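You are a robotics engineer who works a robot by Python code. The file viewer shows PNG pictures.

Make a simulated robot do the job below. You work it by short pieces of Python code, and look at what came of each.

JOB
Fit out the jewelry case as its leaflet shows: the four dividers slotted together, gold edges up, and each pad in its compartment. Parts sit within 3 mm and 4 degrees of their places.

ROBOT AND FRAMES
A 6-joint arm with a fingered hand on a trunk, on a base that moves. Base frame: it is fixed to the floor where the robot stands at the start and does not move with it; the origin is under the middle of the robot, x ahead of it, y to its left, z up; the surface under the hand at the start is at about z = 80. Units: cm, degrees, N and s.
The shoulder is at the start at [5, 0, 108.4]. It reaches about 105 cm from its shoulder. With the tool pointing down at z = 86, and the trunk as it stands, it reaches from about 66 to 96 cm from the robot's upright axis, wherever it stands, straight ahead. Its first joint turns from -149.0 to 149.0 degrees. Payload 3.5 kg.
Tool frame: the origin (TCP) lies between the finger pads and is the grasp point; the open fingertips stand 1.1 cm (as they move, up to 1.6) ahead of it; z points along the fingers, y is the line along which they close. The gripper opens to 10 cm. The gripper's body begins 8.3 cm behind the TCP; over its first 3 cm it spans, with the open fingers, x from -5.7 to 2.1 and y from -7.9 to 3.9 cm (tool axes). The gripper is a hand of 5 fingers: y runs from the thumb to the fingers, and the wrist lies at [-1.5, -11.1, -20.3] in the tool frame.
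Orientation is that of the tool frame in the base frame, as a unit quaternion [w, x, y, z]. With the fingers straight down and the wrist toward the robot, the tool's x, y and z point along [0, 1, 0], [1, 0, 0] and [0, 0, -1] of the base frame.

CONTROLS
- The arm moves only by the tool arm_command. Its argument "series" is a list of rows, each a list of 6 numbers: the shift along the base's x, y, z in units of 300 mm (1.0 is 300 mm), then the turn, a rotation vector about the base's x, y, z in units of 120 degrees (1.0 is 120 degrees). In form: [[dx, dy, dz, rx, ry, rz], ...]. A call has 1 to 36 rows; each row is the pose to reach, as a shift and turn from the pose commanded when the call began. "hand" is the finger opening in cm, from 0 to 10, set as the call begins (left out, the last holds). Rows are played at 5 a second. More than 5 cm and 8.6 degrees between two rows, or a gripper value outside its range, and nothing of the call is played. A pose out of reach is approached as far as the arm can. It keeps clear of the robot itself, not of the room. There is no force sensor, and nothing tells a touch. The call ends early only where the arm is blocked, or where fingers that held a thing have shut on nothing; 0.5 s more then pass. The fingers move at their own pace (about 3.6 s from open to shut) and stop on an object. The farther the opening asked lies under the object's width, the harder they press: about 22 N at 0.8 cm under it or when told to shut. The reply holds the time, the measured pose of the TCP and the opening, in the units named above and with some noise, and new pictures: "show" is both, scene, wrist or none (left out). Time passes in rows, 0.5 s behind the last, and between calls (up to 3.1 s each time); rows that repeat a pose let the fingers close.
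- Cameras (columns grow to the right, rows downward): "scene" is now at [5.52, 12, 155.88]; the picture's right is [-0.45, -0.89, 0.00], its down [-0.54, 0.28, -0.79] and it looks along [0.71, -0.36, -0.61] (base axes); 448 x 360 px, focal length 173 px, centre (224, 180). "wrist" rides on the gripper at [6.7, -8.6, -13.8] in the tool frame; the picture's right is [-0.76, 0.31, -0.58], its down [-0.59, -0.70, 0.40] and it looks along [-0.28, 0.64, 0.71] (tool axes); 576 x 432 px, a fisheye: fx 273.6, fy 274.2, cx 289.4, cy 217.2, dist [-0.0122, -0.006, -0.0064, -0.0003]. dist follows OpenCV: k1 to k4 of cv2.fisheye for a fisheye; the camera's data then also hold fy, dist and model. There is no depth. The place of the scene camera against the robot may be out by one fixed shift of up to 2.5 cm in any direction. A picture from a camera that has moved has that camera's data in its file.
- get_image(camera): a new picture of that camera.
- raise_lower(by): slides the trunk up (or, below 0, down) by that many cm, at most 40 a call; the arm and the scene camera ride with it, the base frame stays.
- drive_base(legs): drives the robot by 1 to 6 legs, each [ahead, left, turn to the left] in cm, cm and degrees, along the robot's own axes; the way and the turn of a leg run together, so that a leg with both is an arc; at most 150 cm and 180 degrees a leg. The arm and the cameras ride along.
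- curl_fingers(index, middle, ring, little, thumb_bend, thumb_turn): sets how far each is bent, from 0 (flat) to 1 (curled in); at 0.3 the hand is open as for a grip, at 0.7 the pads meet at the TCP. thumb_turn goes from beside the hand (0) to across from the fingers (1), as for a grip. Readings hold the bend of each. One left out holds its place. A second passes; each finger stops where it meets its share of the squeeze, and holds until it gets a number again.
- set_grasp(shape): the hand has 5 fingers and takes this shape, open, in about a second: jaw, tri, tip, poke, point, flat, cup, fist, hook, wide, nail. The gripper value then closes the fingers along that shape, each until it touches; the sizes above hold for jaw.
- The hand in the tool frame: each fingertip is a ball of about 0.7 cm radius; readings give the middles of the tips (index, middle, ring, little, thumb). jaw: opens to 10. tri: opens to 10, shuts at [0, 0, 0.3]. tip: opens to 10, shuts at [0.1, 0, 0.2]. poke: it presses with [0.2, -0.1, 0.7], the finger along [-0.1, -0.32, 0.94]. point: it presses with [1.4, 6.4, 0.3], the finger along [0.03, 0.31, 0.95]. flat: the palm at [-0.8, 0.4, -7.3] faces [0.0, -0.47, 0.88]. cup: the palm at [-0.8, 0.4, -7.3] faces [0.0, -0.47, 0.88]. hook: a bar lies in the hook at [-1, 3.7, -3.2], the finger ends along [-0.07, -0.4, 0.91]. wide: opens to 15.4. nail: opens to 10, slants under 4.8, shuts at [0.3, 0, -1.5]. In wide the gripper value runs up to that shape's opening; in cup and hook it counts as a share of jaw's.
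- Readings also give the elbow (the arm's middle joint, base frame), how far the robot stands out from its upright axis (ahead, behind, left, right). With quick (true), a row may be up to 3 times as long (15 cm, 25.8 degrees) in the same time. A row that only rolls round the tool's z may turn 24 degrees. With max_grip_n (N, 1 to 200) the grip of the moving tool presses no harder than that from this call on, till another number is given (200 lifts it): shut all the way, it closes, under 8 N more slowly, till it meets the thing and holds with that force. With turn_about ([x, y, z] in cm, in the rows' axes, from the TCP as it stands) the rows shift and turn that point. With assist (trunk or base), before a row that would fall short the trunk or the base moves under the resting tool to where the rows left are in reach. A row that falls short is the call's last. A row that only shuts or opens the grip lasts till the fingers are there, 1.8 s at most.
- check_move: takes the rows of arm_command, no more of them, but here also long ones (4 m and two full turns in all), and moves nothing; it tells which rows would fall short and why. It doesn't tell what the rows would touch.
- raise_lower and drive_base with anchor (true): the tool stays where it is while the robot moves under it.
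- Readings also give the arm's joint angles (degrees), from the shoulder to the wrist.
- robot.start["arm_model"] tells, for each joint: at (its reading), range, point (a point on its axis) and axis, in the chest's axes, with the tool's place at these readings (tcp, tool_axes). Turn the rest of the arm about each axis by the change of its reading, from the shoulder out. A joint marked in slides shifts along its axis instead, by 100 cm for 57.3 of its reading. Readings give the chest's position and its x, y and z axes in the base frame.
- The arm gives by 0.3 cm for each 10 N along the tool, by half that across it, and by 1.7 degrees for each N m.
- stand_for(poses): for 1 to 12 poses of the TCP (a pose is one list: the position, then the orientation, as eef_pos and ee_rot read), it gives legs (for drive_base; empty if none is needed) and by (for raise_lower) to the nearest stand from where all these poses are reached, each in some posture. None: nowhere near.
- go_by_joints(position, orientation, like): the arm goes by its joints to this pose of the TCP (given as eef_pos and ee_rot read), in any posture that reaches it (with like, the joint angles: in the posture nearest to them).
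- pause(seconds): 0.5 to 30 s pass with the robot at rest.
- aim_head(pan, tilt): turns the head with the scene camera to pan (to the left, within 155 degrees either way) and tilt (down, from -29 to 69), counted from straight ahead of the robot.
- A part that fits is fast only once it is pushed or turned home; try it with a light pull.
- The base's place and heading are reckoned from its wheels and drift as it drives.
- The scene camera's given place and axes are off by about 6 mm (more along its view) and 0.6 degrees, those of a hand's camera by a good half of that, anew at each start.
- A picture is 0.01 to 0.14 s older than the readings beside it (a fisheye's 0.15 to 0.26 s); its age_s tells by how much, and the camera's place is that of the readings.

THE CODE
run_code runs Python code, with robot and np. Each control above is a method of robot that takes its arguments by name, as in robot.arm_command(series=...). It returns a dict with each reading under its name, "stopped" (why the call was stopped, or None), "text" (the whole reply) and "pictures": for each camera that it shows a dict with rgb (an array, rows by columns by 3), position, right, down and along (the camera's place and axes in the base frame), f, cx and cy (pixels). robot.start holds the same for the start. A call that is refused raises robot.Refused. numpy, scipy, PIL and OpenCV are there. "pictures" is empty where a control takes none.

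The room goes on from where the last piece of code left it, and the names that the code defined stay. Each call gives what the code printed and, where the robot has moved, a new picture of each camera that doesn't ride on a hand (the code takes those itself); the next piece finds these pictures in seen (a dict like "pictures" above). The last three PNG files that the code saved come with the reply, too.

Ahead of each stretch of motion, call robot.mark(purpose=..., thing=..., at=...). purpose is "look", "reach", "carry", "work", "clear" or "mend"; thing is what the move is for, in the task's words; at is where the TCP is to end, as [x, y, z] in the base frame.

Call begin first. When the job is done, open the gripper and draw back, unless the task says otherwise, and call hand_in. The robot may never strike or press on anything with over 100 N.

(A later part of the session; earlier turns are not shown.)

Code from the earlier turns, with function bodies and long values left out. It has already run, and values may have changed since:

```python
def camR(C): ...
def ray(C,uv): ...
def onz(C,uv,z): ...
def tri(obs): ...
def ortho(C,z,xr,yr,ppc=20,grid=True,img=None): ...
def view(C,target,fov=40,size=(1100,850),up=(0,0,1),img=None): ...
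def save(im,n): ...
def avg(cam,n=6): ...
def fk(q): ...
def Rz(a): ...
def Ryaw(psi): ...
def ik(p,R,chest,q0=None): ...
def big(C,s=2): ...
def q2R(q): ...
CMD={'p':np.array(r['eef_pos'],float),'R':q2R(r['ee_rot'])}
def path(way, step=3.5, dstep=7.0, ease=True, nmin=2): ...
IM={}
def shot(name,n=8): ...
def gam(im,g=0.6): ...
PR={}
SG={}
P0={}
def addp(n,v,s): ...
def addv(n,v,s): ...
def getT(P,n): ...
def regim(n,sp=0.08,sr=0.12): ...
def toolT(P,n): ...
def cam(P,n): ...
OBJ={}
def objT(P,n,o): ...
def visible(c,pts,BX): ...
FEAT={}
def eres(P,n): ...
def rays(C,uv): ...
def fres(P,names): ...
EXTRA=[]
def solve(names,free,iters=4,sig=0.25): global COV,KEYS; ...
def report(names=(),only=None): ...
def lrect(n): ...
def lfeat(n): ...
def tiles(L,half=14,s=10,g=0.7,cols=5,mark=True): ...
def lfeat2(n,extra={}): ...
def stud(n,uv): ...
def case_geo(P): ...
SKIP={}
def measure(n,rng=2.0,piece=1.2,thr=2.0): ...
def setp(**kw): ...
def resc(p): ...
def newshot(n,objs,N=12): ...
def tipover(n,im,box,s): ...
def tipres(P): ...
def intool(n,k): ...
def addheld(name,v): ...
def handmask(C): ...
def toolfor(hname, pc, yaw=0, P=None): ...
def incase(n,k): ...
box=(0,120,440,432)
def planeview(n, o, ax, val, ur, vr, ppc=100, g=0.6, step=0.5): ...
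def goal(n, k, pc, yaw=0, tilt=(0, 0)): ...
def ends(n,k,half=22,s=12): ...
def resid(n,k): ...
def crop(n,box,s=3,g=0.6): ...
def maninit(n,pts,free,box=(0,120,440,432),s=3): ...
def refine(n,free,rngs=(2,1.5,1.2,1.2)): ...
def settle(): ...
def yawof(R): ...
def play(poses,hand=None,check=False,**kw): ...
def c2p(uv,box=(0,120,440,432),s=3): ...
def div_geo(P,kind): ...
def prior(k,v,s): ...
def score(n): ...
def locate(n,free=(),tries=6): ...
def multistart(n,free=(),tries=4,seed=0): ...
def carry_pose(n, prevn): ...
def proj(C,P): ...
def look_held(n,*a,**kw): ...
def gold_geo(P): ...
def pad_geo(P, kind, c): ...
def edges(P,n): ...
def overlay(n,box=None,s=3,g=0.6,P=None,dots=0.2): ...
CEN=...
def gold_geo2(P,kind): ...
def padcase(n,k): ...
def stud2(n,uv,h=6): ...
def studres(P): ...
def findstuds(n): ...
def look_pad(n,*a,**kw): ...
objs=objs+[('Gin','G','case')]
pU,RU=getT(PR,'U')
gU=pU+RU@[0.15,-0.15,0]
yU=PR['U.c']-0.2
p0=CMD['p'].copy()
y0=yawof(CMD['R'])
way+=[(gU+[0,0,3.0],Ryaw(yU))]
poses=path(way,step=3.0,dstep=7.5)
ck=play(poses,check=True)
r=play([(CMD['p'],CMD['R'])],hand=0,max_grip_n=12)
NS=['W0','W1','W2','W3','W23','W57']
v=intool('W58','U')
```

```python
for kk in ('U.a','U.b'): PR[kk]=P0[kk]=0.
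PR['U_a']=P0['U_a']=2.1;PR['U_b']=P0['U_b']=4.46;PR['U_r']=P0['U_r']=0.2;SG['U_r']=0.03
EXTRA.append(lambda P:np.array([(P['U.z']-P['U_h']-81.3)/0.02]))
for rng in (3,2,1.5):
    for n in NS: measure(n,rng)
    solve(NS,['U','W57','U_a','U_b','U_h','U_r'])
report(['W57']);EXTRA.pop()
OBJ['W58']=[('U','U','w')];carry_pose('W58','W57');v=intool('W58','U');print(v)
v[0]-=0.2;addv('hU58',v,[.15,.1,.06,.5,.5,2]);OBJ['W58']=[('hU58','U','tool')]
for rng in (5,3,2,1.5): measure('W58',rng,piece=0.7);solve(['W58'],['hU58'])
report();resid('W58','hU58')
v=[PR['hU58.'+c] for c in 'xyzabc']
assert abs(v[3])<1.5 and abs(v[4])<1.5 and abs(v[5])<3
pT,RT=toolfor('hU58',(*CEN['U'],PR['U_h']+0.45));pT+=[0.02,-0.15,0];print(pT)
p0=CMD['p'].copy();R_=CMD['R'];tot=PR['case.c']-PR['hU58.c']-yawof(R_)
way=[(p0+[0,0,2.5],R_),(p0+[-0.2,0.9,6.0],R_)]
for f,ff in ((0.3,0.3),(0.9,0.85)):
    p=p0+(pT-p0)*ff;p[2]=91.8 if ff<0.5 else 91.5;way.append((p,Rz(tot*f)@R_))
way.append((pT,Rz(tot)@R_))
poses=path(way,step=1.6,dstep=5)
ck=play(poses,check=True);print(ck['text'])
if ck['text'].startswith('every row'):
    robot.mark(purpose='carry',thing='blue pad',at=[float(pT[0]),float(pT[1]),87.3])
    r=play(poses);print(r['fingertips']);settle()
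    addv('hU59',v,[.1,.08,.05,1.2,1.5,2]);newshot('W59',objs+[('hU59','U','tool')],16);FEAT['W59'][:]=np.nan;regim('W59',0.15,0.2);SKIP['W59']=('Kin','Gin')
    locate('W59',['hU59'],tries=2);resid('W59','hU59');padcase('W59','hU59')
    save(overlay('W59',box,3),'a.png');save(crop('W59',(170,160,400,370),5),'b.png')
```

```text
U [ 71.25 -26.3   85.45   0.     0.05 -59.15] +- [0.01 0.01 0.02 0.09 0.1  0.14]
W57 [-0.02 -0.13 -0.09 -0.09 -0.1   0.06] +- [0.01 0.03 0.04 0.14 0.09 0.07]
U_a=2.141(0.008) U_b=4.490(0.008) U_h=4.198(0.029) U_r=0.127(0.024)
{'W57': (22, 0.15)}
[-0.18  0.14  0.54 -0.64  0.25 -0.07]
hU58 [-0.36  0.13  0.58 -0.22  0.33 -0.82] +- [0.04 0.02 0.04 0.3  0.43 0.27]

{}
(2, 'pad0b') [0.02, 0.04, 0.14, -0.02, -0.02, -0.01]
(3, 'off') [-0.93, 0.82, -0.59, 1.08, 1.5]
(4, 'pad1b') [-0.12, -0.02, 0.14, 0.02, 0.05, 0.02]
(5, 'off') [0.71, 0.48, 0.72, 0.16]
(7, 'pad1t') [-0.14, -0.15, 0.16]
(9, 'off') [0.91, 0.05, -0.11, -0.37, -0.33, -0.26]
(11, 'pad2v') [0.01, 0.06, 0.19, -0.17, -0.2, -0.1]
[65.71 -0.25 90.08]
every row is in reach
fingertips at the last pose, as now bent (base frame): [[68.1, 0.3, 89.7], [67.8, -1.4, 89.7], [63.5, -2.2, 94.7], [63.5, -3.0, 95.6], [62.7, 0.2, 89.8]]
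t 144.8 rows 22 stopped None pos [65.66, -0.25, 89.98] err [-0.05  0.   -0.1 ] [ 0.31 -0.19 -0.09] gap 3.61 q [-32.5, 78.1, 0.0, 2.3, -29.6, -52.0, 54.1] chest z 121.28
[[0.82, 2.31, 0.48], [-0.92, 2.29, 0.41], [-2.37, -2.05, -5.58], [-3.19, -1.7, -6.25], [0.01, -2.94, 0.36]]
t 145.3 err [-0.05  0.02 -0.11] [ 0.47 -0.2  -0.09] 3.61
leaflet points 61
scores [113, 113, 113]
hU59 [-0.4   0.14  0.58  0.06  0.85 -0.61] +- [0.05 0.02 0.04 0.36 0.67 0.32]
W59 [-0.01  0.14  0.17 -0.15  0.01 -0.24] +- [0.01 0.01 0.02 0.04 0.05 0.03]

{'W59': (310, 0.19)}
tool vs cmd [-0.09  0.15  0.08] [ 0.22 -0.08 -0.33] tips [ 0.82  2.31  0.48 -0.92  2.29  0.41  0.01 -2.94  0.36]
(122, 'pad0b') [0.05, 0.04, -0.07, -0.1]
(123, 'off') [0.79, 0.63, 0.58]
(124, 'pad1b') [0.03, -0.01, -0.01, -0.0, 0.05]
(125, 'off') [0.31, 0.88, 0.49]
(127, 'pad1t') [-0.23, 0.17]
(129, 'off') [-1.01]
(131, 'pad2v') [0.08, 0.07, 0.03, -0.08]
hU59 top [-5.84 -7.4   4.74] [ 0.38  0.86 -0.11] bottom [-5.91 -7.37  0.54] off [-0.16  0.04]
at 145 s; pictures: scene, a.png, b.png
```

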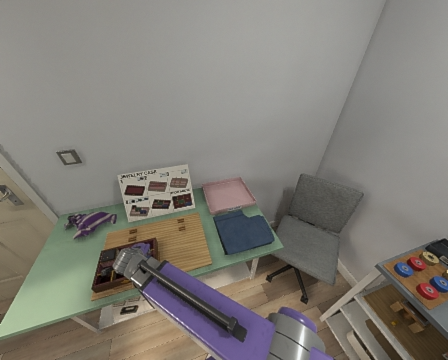

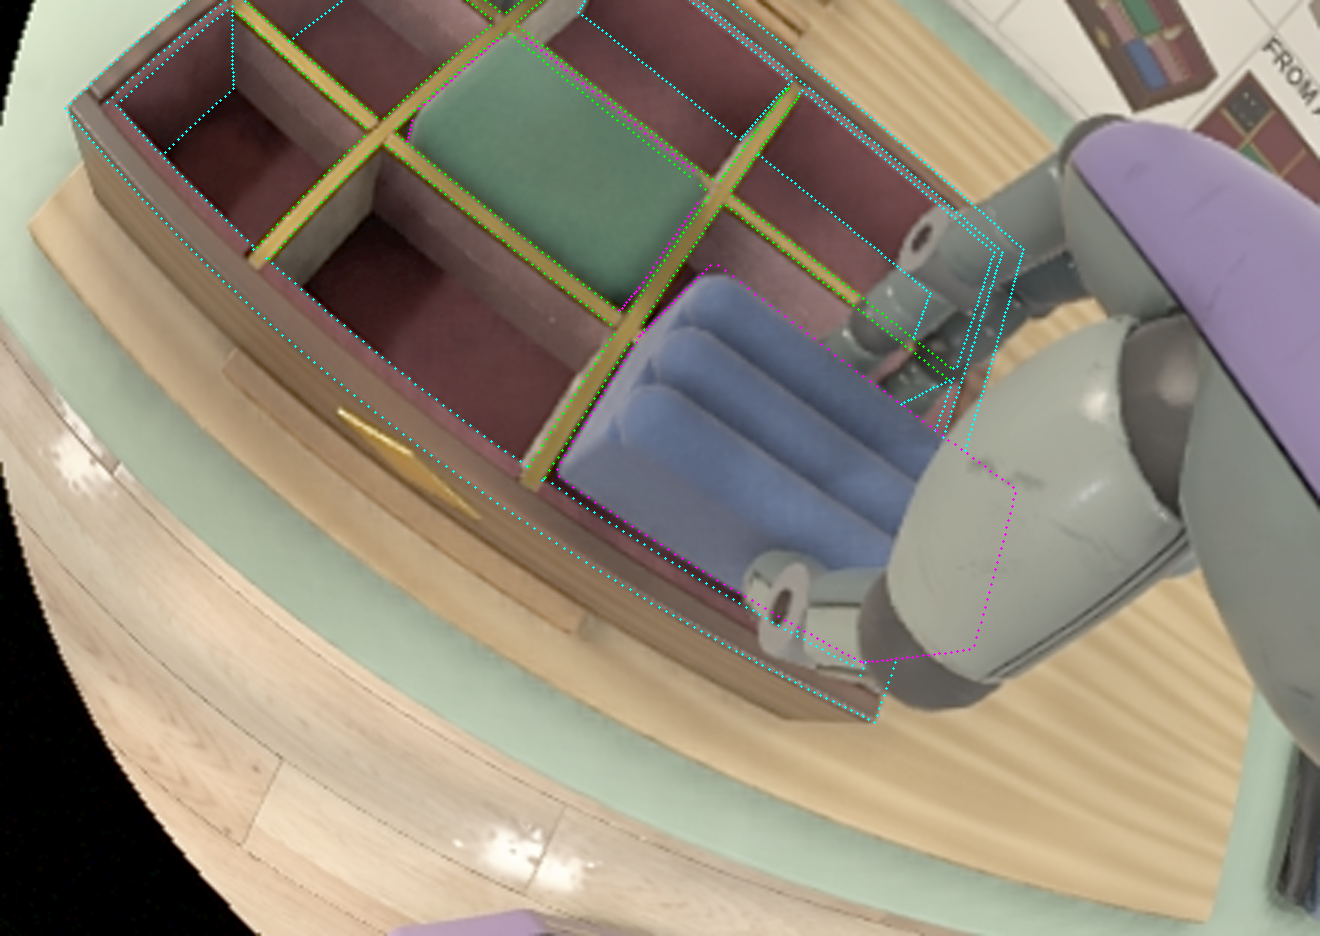

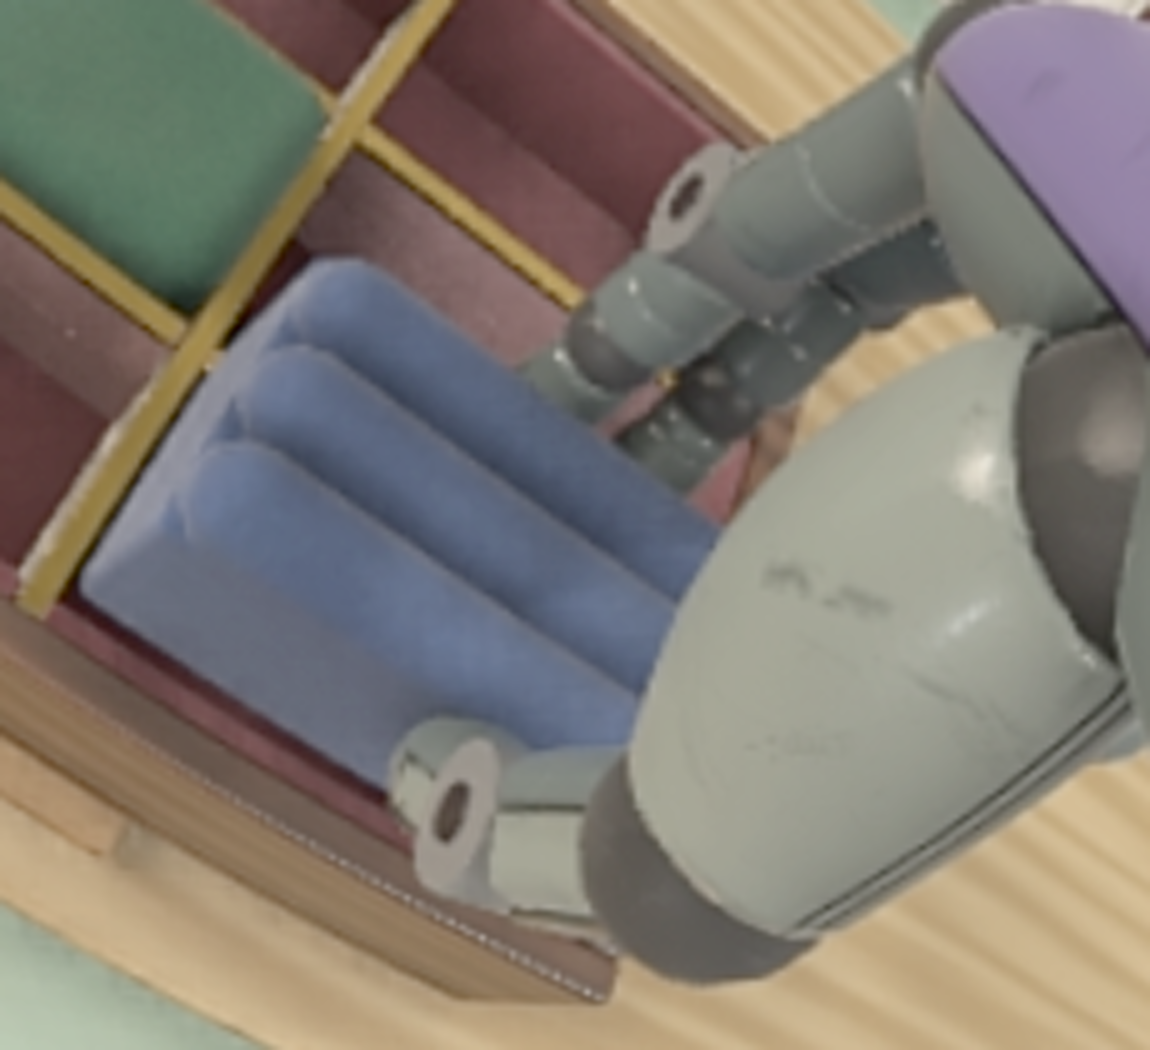

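```python
g1=goal('W59','hU59',(CEN['U'][0]+0.02,CEN['U'][1]-0.02,PR['U_h']+0.05),tilt=(0.2,0.4),yaw=0)
g2=(g1[0]+np.array([0,0,-1.0]),g1[1])
print(CMD['p'],g1[0],yawof(g1[1]))
robot.mark(purpose='carry',thing='blue pad',at=[float(g1[0][0]),float(g1[0][1]),87.3])
r=play([g1,(g1[0]+np.array([0,0,-0.25]),g1[1]),(g1[0]+np.array([0,0,-0.6]),g1[1]),g2]); settle()
k=look_pad('W60','W59','hU59','U',objs)
print(k)
save(crop('W60',(170,160,400,370),5),'a.png')
```

```text
[65.71 -0.25 90.08] [65.83 -0.3  89.6 ] -8.387450686195354
t 146.5 rows 4 stopped None pos [65.73, -0.09, 88.59] err [-0.1   0.21 -0.01] [ 0.37 -0.24  0.52] gap 3.61 q [-32.6, 76.5, 0.0, 2.6, -30.6, -50.2, 54.9] chest z 121.28
t 147.0 err [-0.11  0.21 -0.01] [ 0.45 -0.16  0.36] 3.61
leaflet points 61
scores [108, 108, 108]
hU60 [-0.39  0.14  0.58 -1.91  1.23  0.58] +- [0.07 0.04 0.05 0.83 1.42 1.09]
W60 [-0.08 -0.08  0.05 -0.18 -0.05 -0.02] +- [0.01 0.01 0.02 0.04 0.04 0.03]

{'W60': (284, 0.18)}
tool vs cmd [-0.07  0.37  0.14] [ 0.14 -0.11  0.22] tips [ 0.97  2.22  0.38 -0.92  2.29  0.41  0.05 -3.02  0.23]
hU60 top [-5.73 -7.21  3.31] [-1.84  0.73  1.75] bottom [-5.78 -7.35 -0.89] off [-0.04  0.06]
hU60
at 147 s; pictures: scene, a.png
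```

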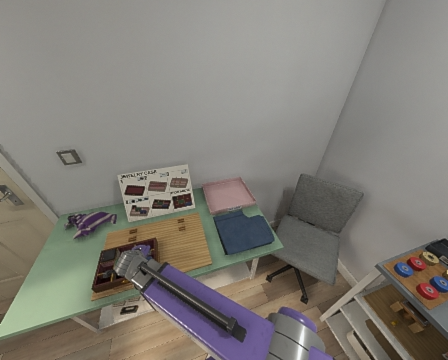

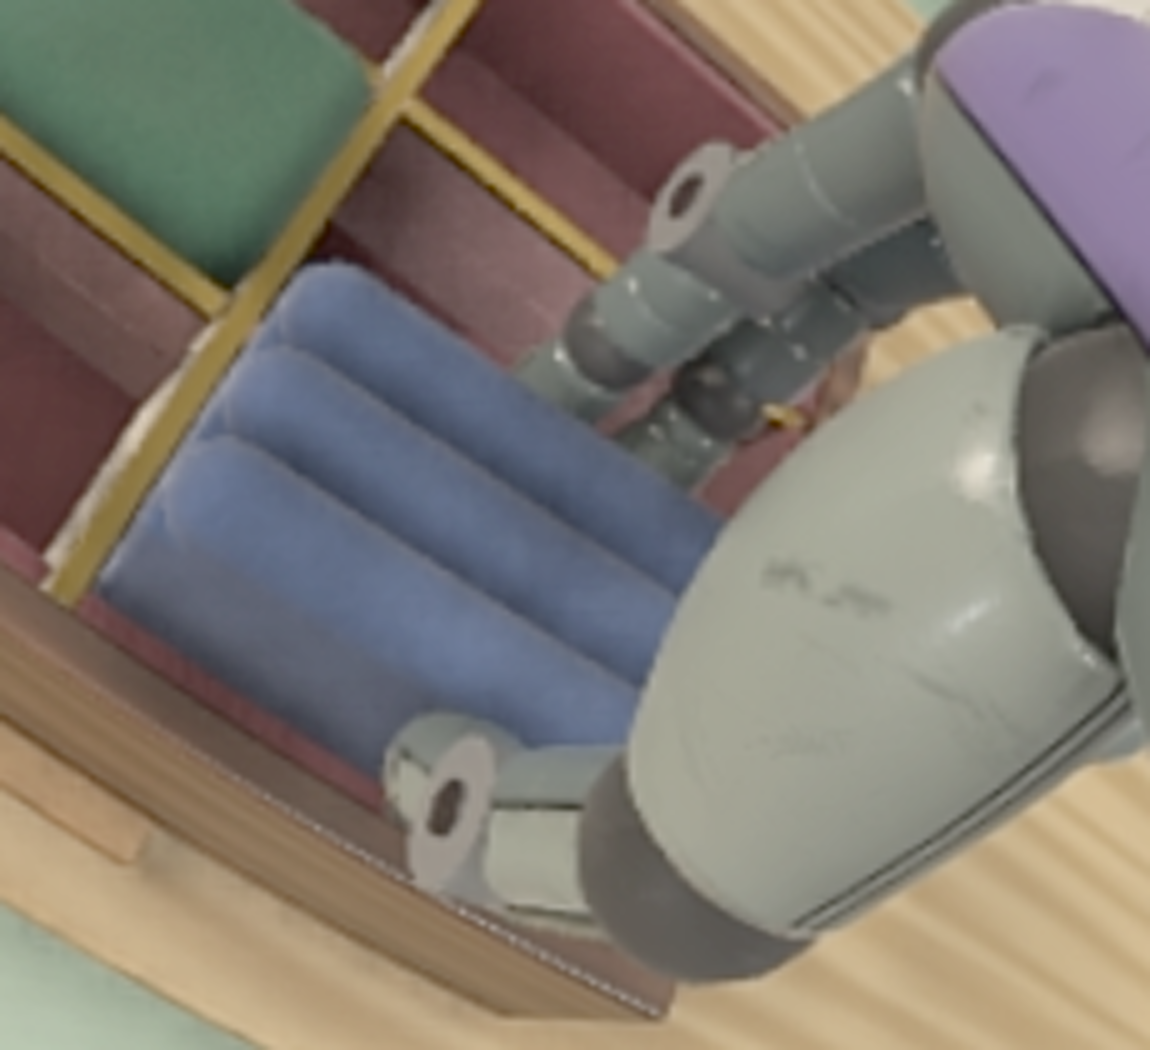

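```python
save(overlay('W60',(170,160,400,370),5),'a.png')
save(crop('W59',(170,160,400,370),5),'b.png')
import inspect
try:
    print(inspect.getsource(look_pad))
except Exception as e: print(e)
print(CEN,PR)
```

```text
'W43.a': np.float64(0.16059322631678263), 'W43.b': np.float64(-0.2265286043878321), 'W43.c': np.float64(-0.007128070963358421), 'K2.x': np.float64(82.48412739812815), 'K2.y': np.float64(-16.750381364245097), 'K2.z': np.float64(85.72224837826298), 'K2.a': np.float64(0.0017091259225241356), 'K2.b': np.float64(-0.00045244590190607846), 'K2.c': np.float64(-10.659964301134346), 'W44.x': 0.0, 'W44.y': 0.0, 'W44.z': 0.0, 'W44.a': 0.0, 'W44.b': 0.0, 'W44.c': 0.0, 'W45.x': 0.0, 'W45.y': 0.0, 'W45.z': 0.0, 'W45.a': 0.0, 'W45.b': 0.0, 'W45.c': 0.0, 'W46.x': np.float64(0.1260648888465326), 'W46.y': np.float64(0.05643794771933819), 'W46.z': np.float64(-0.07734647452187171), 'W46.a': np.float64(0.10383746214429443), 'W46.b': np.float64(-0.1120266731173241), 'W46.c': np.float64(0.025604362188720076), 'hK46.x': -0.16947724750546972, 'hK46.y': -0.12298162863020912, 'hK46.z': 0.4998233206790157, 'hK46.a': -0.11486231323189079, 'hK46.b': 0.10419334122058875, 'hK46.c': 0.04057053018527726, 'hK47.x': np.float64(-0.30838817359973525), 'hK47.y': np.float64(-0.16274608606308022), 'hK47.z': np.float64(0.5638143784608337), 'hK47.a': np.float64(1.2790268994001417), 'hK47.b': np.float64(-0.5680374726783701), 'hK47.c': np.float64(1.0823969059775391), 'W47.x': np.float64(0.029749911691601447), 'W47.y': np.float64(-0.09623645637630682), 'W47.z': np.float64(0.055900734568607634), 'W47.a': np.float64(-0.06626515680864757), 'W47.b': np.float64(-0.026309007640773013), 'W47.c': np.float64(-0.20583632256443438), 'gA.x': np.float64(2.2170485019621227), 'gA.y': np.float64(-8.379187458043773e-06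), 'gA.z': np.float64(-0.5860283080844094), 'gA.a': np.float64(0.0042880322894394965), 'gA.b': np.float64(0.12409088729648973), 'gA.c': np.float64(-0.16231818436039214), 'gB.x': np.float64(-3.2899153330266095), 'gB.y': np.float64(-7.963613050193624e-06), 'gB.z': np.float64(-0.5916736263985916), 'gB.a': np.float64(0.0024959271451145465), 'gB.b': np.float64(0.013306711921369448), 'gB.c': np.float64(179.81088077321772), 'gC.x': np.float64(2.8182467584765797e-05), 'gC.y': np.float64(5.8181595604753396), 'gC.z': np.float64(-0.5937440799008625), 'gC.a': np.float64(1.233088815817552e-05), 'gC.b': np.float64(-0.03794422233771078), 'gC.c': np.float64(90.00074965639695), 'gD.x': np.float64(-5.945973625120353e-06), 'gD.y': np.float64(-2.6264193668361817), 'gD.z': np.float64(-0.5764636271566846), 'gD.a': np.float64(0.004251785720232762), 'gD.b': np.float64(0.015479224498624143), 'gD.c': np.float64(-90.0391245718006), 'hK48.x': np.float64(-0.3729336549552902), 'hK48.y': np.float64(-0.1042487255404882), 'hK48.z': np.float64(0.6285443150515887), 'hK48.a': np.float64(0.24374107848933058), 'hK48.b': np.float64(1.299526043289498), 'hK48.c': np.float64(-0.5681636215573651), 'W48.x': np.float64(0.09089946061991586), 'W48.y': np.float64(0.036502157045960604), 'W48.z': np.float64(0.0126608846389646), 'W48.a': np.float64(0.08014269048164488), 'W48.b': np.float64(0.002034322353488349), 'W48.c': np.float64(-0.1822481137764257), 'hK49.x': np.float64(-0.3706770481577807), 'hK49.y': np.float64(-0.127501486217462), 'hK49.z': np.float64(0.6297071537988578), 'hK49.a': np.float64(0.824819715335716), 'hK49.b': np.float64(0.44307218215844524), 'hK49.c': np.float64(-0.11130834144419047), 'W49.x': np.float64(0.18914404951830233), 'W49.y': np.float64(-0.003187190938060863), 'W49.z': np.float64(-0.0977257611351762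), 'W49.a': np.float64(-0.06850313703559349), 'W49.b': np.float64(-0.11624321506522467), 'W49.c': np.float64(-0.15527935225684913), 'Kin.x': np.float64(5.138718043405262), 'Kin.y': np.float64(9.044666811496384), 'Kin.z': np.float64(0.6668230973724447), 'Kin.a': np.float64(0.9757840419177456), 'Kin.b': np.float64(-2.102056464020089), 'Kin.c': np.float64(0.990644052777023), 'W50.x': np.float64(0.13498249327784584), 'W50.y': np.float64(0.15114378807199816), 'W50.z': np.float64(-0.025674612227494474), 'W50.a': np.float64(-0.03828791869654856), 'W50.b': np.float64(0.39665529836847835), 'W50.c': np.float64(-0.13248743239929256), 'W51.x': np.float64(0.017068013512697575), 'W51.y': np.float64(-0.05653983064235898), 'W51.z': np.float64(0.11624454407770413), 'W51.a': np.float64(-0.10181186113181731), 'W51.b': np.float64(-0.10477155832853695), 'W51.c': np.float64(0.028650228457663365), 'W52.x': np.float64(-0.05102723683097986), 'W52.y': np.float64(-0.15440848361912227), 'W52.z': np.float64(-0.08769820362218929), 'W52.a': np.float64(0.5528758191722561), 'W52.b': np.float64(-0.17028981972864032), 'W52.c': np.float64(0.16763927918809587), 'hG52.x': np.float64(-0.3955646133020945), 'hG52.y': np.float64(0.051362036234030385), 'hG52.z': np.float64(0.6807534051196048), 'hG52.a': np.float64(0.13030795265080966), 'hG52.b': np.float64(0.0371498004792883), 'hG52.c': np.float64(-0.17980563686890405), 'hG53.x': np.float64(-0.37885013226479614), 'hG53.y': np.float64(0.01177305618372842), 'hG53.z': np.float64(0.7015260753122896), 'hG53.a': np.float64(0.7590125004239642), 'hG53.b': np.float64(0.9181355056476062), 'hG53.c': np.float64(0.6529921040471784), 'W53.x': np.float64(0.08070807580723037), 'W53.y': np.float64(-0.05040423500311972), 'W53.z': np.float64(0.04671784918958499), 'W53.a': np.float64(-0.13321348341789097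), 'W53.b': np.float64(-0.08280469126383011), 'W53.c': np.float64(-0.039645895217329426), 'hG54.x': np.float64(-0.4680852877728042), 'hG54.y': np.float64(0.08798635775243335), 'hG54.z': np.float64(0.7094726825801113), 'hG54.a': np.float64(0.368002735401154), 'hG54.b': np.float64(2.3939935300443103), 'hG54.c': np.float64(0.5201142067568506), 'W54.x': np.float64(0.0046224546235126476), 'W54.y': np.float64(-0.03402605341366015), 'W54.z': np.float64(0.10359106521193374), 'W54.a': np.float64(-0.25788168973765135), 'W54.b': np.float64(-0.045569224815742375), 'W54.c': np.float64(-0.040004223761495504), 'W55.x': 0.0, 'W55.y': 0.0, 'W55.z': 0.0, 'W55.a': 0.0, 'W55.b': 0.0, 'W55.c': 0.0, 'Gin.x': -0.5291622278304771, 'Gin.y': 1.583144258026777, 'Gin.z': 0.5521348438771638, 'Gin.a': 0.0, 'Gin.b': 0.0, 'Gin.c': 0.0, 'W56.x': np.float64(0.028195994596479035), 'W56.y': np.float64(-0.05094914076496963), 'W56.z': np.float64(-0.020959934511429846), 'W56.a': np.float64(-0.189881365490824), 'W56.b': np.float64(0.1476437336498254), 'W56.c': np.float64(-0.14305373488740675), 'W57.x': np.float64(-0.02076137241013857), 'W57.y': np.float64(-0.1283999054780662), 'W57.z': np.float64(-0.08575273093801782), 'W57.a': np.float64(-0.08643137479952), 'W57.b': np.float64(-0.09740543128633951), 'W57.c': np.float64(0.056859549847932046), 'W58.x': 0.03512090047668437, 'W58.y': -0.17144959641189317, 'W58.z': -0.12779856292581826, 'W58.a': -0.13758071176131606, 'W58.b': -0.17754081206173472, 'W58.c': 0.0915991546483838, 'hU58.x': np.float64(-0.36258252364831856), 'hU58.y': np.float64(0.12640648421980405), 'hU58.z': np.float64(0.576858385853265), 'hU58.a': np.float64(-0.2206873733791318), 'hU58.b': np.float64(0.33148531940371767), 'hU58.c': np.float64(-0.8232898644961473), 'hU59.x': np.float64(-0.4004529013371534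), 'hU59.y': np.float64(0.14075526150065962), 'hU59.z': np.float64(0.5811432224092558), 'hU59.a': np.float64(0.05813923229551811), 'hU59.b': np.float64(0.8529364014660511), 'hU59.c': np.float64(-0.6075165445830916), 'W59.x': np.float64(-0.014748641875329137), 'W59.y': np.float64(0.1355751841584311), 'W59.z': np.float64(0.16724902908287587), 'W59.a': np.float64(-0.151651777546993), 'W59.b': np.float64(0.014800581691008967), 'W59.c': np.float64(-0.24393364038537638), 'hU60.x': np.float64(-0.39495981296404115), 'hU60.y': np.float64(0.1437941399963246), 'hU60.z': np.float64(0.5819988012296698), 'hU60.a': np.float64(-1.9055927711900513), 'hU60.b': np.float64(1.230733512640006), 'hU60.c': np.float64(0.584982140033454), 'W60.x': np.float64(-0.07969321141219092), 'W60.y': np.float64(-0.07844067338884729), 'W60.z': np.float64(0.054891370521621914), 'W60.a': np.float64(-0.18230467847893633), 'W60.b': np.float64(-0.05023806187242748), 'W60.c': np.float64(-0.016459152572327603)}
at 147 s; pictures: a.png, b.png
```

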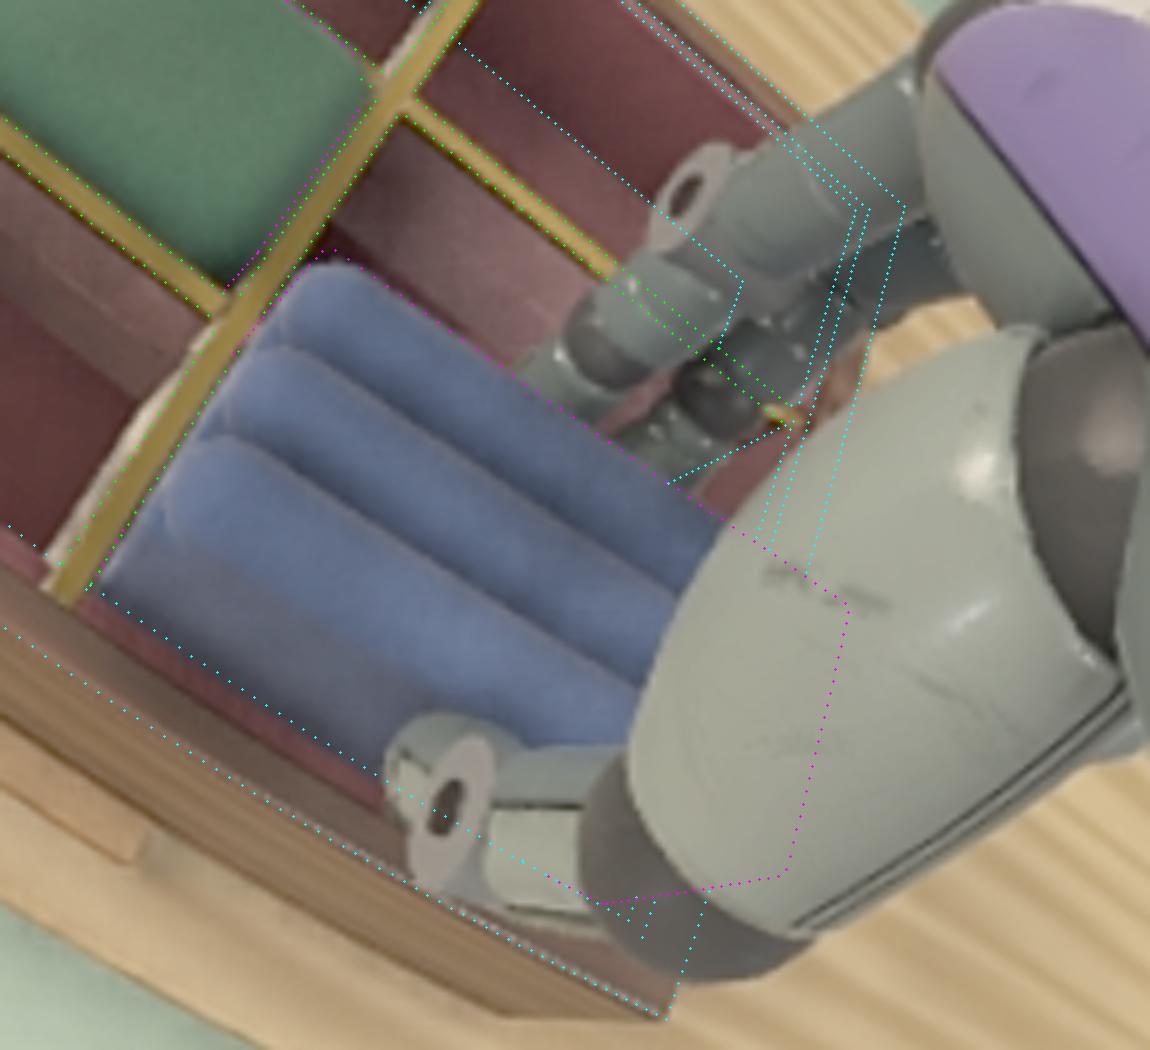

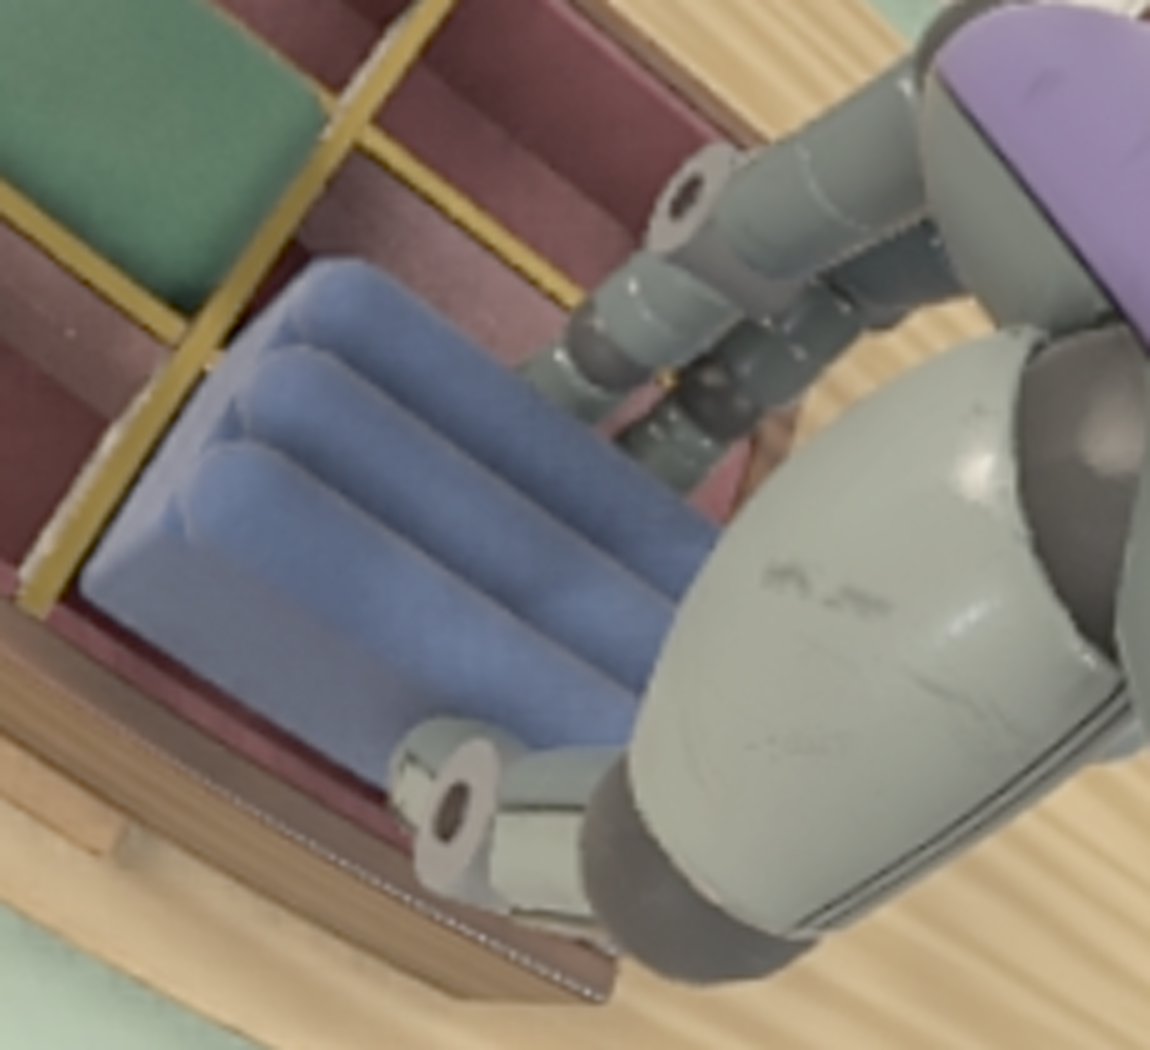

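```python
print(CEN['U'],PR['U_h'],PR['dep'],CMD['p'],yawof(CMD['R']))
g0=goal('W60','hU60',(-5.73,-7.21,3.31),tilt=(-1.84,0.73),yaw=1.75)
print('null',g0[0],yawof(g0[1]))
g3=goal('W60','hU60',(CEN['U'][0]+0.0,CEN['U'][1]+0.08,1.88),tilt=(-0.6,0.5),yaw=0.6)
from scipy.spatial.transform import Rotation as _R
print(g3[0],yawof(g3[1]),np.degrees(_R.from_matrix(g3[1]@CMD['R'].T).as_rotvec()))
print(g3[1])
```

```text
(np.float64(-5.74297280780454), np.float64(-7.4089329064133596)) 4.19763061098815 3.882073034853828 [65.83 -0.3  88.6 ] -8.387450686195354
null [65.83 -0.3  88.6 ] -8.382826741228252
[65.8  -0.41 87.17] -9.557052671143623 [ 1.2  -0.41 -1.16]
[[ 0.17  0.99  0.01]
 [ 0.99 -0.17  0.02]
 [ 0.02  0.01 -1.  ]]
at 147 s; pictures: none, as the robot has not moved
```

```python
g3=(g3[0]+np.array([0,0,0.05]),g3[1])
r=play(path([g3],nmin=3)); settle()
k=look_pad('W61','W60','hU60','U',objs)
save(overlay('W61',(170,160,400,370),5),'a.png')
```

```text
t 148.0 rows 3 stopped None pos [65.8, -0.03, 87.92] err [-0.    0.38  0.7 ] [ 0.26 -0.41  0.47] gap 3.76 q [-32.5, 75.4, 0.0, 2.6, -31.3, -48.8, 57.4] chest z 121.36
t 148.5 err [-0.    0.36  0.68] [ 0.42 -0.42  0.47] 3.76
leaflet points 61
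scores [90, 90, 90]
hU61 [-0.38  0.25  0.58 -2.29  1.25  4.4 ] +- [0.07 0.04 0.05 0.91 1.43 1.17]
W61 [-0.02  0.05  0.17 -0.2   0.21 -0.47] +- [0.01 0.01 0.02 0.04 0.05 0.04]

{'W61': (266, 0.24)}
tool vs cmd [-0.14  0.54  0.78] [ 0.1  -0.14  0.  ] tips [ 0.97  2.22  0.38 -0.79  2.3   0.43  0.21 -3.12  0.24]
hU61 top [-5.82 -7.06  2.57] [-1.07  0.4   4.19] bottom [-5.85 -7.14 -1.63] off [-0.11  0.26]
at 148 s; pictures: scene, a.png
```

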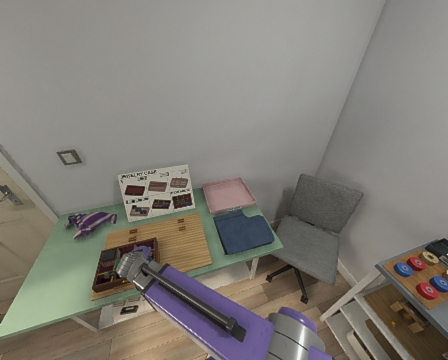

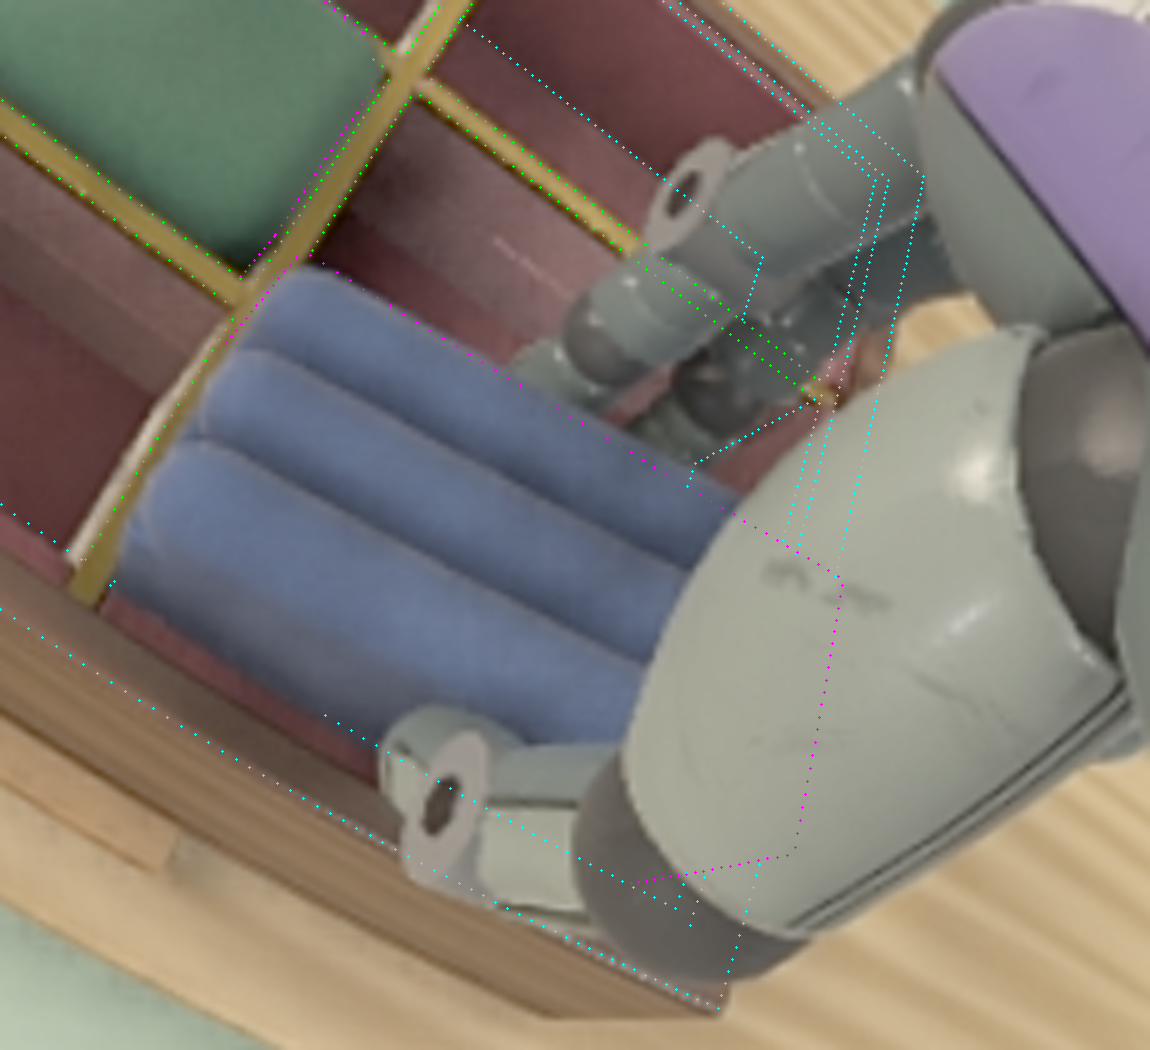

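```python
print([k for k in r.keys()])
print(r['text'][:1500])
print({k:round(float(v),2) for k,v in PR.items() if '.' not in k})
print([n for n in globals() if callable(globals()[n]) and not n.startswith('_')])
save(crop('W61',(160,160,400,380),5),'a.png')
s=seen['scene']['rgb']
from PIL import Image
Image.fromarray(s[230:305,80:180]).resize((1200,900),Image.BICUBIC).save('b.png')
```

```text
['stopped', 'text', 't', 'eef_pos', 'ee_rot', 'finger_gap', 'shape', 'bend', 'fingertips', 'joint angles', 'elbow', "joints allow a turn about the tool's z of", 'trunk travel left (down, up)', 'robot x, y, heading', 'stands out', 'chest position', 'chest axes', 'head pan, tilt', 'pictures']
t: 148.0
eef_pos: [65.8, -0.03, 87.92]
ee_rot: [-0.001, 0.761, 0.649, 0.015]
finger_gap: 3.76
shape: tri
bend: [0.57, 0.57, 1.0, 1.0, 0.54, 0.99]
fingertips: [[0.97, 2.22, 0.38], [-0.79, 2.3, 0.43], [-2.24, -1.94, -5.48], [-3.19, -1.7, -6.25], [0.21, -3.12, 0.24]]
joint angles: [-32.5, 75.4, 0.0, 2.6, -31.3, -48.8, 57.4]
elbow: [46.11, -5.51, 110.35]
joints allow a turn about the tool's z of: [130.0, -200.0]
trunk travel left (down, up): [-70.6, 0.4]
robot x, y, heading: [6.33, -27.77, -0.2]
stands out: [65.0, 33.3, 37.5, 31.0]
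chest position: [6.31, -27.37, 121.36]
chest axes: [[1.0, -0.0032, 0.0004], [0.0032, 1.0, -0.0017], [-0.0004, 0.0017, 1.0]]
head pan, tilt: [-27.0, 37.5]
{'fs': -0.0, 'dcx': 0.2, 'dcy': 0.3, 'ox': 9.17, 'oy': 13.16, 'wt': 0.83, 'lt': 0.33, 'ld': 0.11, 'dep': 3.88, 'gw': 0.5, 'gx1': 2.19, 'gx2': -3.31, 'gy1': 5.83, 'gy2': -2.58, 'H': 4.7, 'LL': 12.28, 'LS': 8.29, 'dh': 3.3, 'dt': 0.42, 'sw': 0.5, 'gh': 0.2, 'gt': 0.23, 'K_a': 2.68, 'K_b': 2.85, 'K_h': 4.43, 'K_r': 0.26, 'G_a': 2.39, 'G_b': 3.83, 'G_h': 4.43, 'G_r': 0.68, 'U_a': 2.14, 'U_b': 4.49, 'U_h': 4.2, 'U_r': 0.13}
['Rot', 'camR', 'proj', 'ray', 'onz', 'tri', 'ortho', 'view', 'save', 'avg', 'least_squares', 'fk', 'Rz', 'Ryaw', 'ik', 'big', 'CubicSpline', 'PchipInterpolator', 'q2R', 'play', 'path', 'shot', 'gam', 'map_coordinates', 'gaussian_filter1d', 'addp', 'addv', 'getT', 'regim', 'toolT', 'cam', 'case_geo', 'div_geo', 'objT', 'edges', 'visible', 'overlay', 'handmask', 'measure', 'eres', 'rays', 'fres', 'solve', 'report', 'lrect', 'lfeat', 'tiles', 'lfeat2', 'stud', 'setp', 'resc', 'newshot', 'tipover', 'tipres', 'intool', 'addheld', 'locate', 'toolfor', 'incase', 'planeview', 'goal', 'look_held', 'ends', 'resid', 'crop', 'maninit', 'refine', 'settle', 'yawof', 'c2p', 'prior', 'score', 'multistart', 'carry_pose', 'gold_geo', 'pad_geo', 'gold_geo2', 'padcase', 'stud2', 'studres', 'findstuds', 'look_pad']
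at 148 s; pictures: a.png, b.png
```

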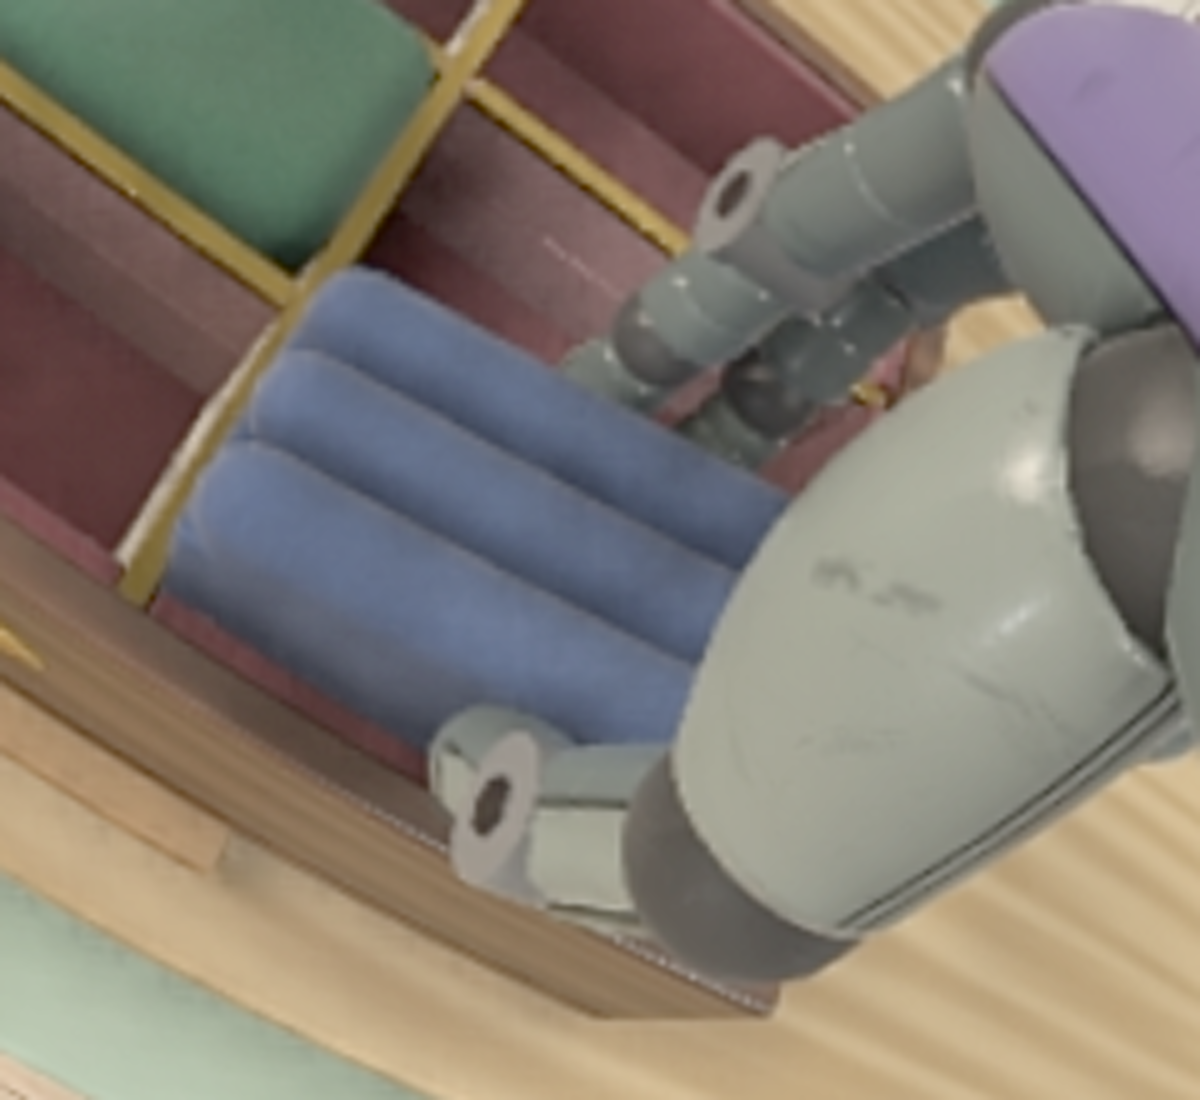

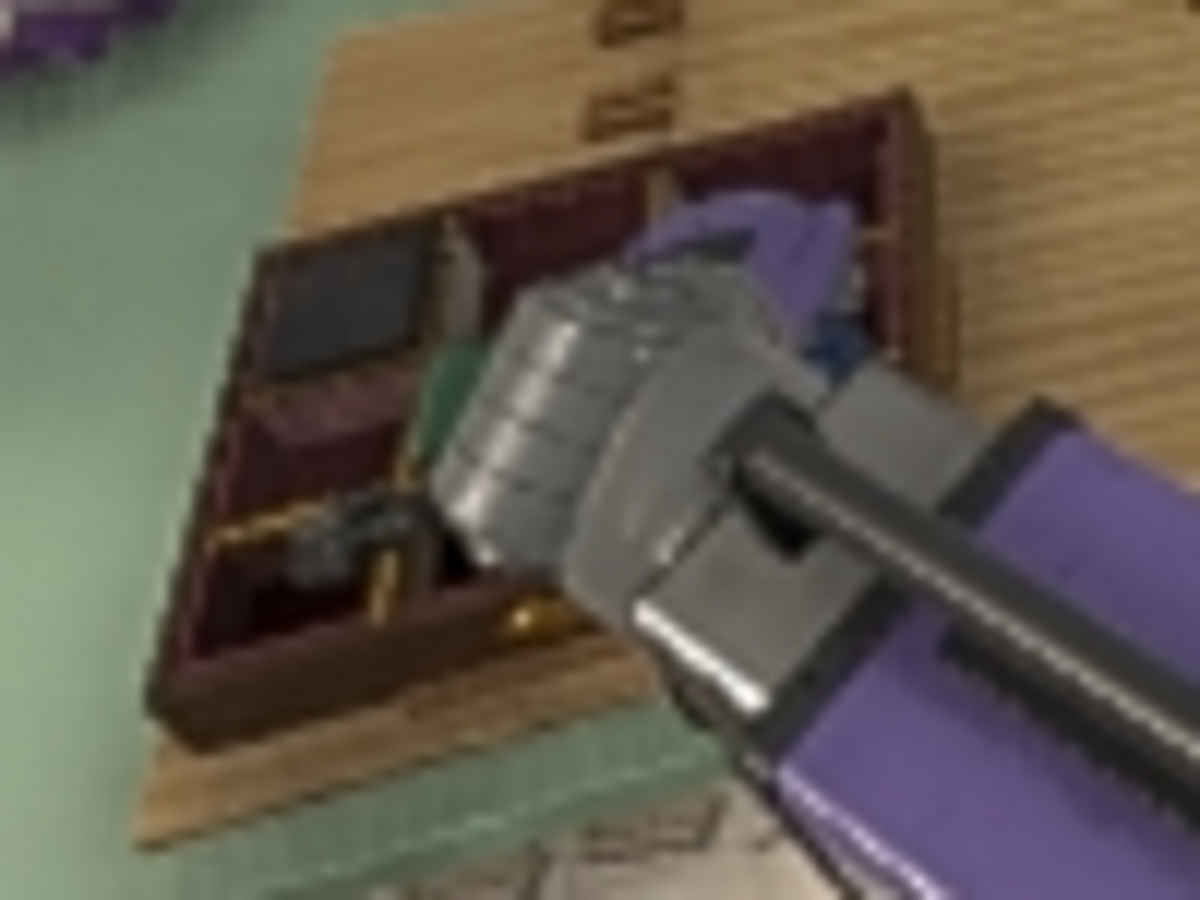

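```python
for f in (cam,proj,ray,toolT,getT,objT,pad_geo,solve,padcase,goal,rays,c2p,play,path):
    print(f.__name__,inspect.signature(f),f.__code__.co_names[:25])
print(type(IM['W61']) if 'IM' in globals() else None)
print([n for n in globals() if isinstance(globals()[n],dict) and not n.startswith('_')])
from PIL import ImageEnhance
ims=[crop(n,(180,200,330,330),8) for n in ('W59','W60','W61')]
for im,nm in zip(ims,'abc'):
    a=np.asarray(im).astype(float)
    a=np.clip((a-50)*2.0,0,255).astype(np.uint8)
    Image.fromarray(a).save(nm+'.png')
```

```text
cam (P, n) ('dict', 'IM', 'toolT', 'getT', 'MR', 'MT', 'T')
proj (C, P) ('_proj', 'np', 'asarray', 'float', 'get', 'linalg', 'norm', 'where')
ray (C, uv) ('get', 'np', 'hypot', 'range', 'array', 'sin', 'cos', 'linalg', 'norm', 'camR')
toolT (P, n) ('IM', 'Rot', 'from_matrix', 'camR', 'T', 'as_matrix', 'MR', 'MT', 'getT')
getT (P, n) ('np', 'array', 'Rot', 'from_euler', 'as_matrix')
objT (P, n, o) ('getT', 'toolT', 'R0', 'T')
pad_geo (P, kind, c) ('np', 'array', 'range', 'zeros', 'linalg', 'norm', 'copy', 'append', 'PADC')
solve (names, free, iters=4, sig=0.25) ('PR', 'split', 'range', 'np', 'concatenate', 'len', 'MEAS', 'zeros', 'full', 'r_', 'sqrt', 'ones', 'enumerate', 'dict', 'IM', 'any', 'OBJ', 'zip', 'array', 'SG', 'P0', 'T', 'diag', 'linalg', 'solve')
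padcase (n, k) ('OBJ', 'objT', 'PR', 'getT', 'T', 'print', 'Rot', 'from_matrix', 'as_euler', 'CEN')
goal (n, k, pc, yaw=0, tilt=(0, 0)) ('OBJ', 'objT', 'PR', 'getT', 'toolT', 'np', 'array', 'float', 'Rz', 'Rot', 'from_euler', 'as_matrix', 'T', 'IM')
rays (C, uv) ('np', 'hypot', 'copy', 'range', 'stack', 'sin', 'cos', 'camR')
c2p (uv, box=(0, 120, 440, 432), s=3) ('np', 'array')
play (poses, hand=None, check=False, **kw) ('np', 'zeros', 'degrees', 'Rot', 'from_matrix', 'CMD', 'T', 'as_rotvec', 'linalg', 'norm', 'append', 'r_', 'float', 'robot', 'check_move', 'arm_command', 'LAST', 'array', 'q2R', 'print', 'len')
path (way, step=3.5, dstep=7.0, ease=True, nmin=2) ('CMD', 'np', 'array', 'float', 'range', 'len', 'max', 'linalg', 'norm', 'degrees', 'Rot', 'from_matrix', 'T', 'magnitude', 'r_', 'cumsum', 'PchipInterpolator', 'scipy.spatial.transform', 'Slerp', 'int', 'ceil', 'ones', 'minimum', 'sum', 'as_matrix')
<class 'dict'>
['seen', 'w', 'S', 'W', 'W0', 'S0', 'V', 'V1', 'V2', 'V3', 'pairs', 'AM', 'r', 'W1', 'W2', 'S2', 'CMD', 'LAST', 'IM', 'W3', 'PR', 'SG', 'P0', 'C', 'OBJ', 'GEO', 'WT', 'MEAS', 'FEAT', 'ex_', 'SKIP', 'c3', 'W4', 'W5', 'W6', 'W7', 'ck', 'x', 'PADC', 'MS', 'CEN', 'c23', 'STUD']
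at 148 s; pictures: a.png, b.png, c.png
```

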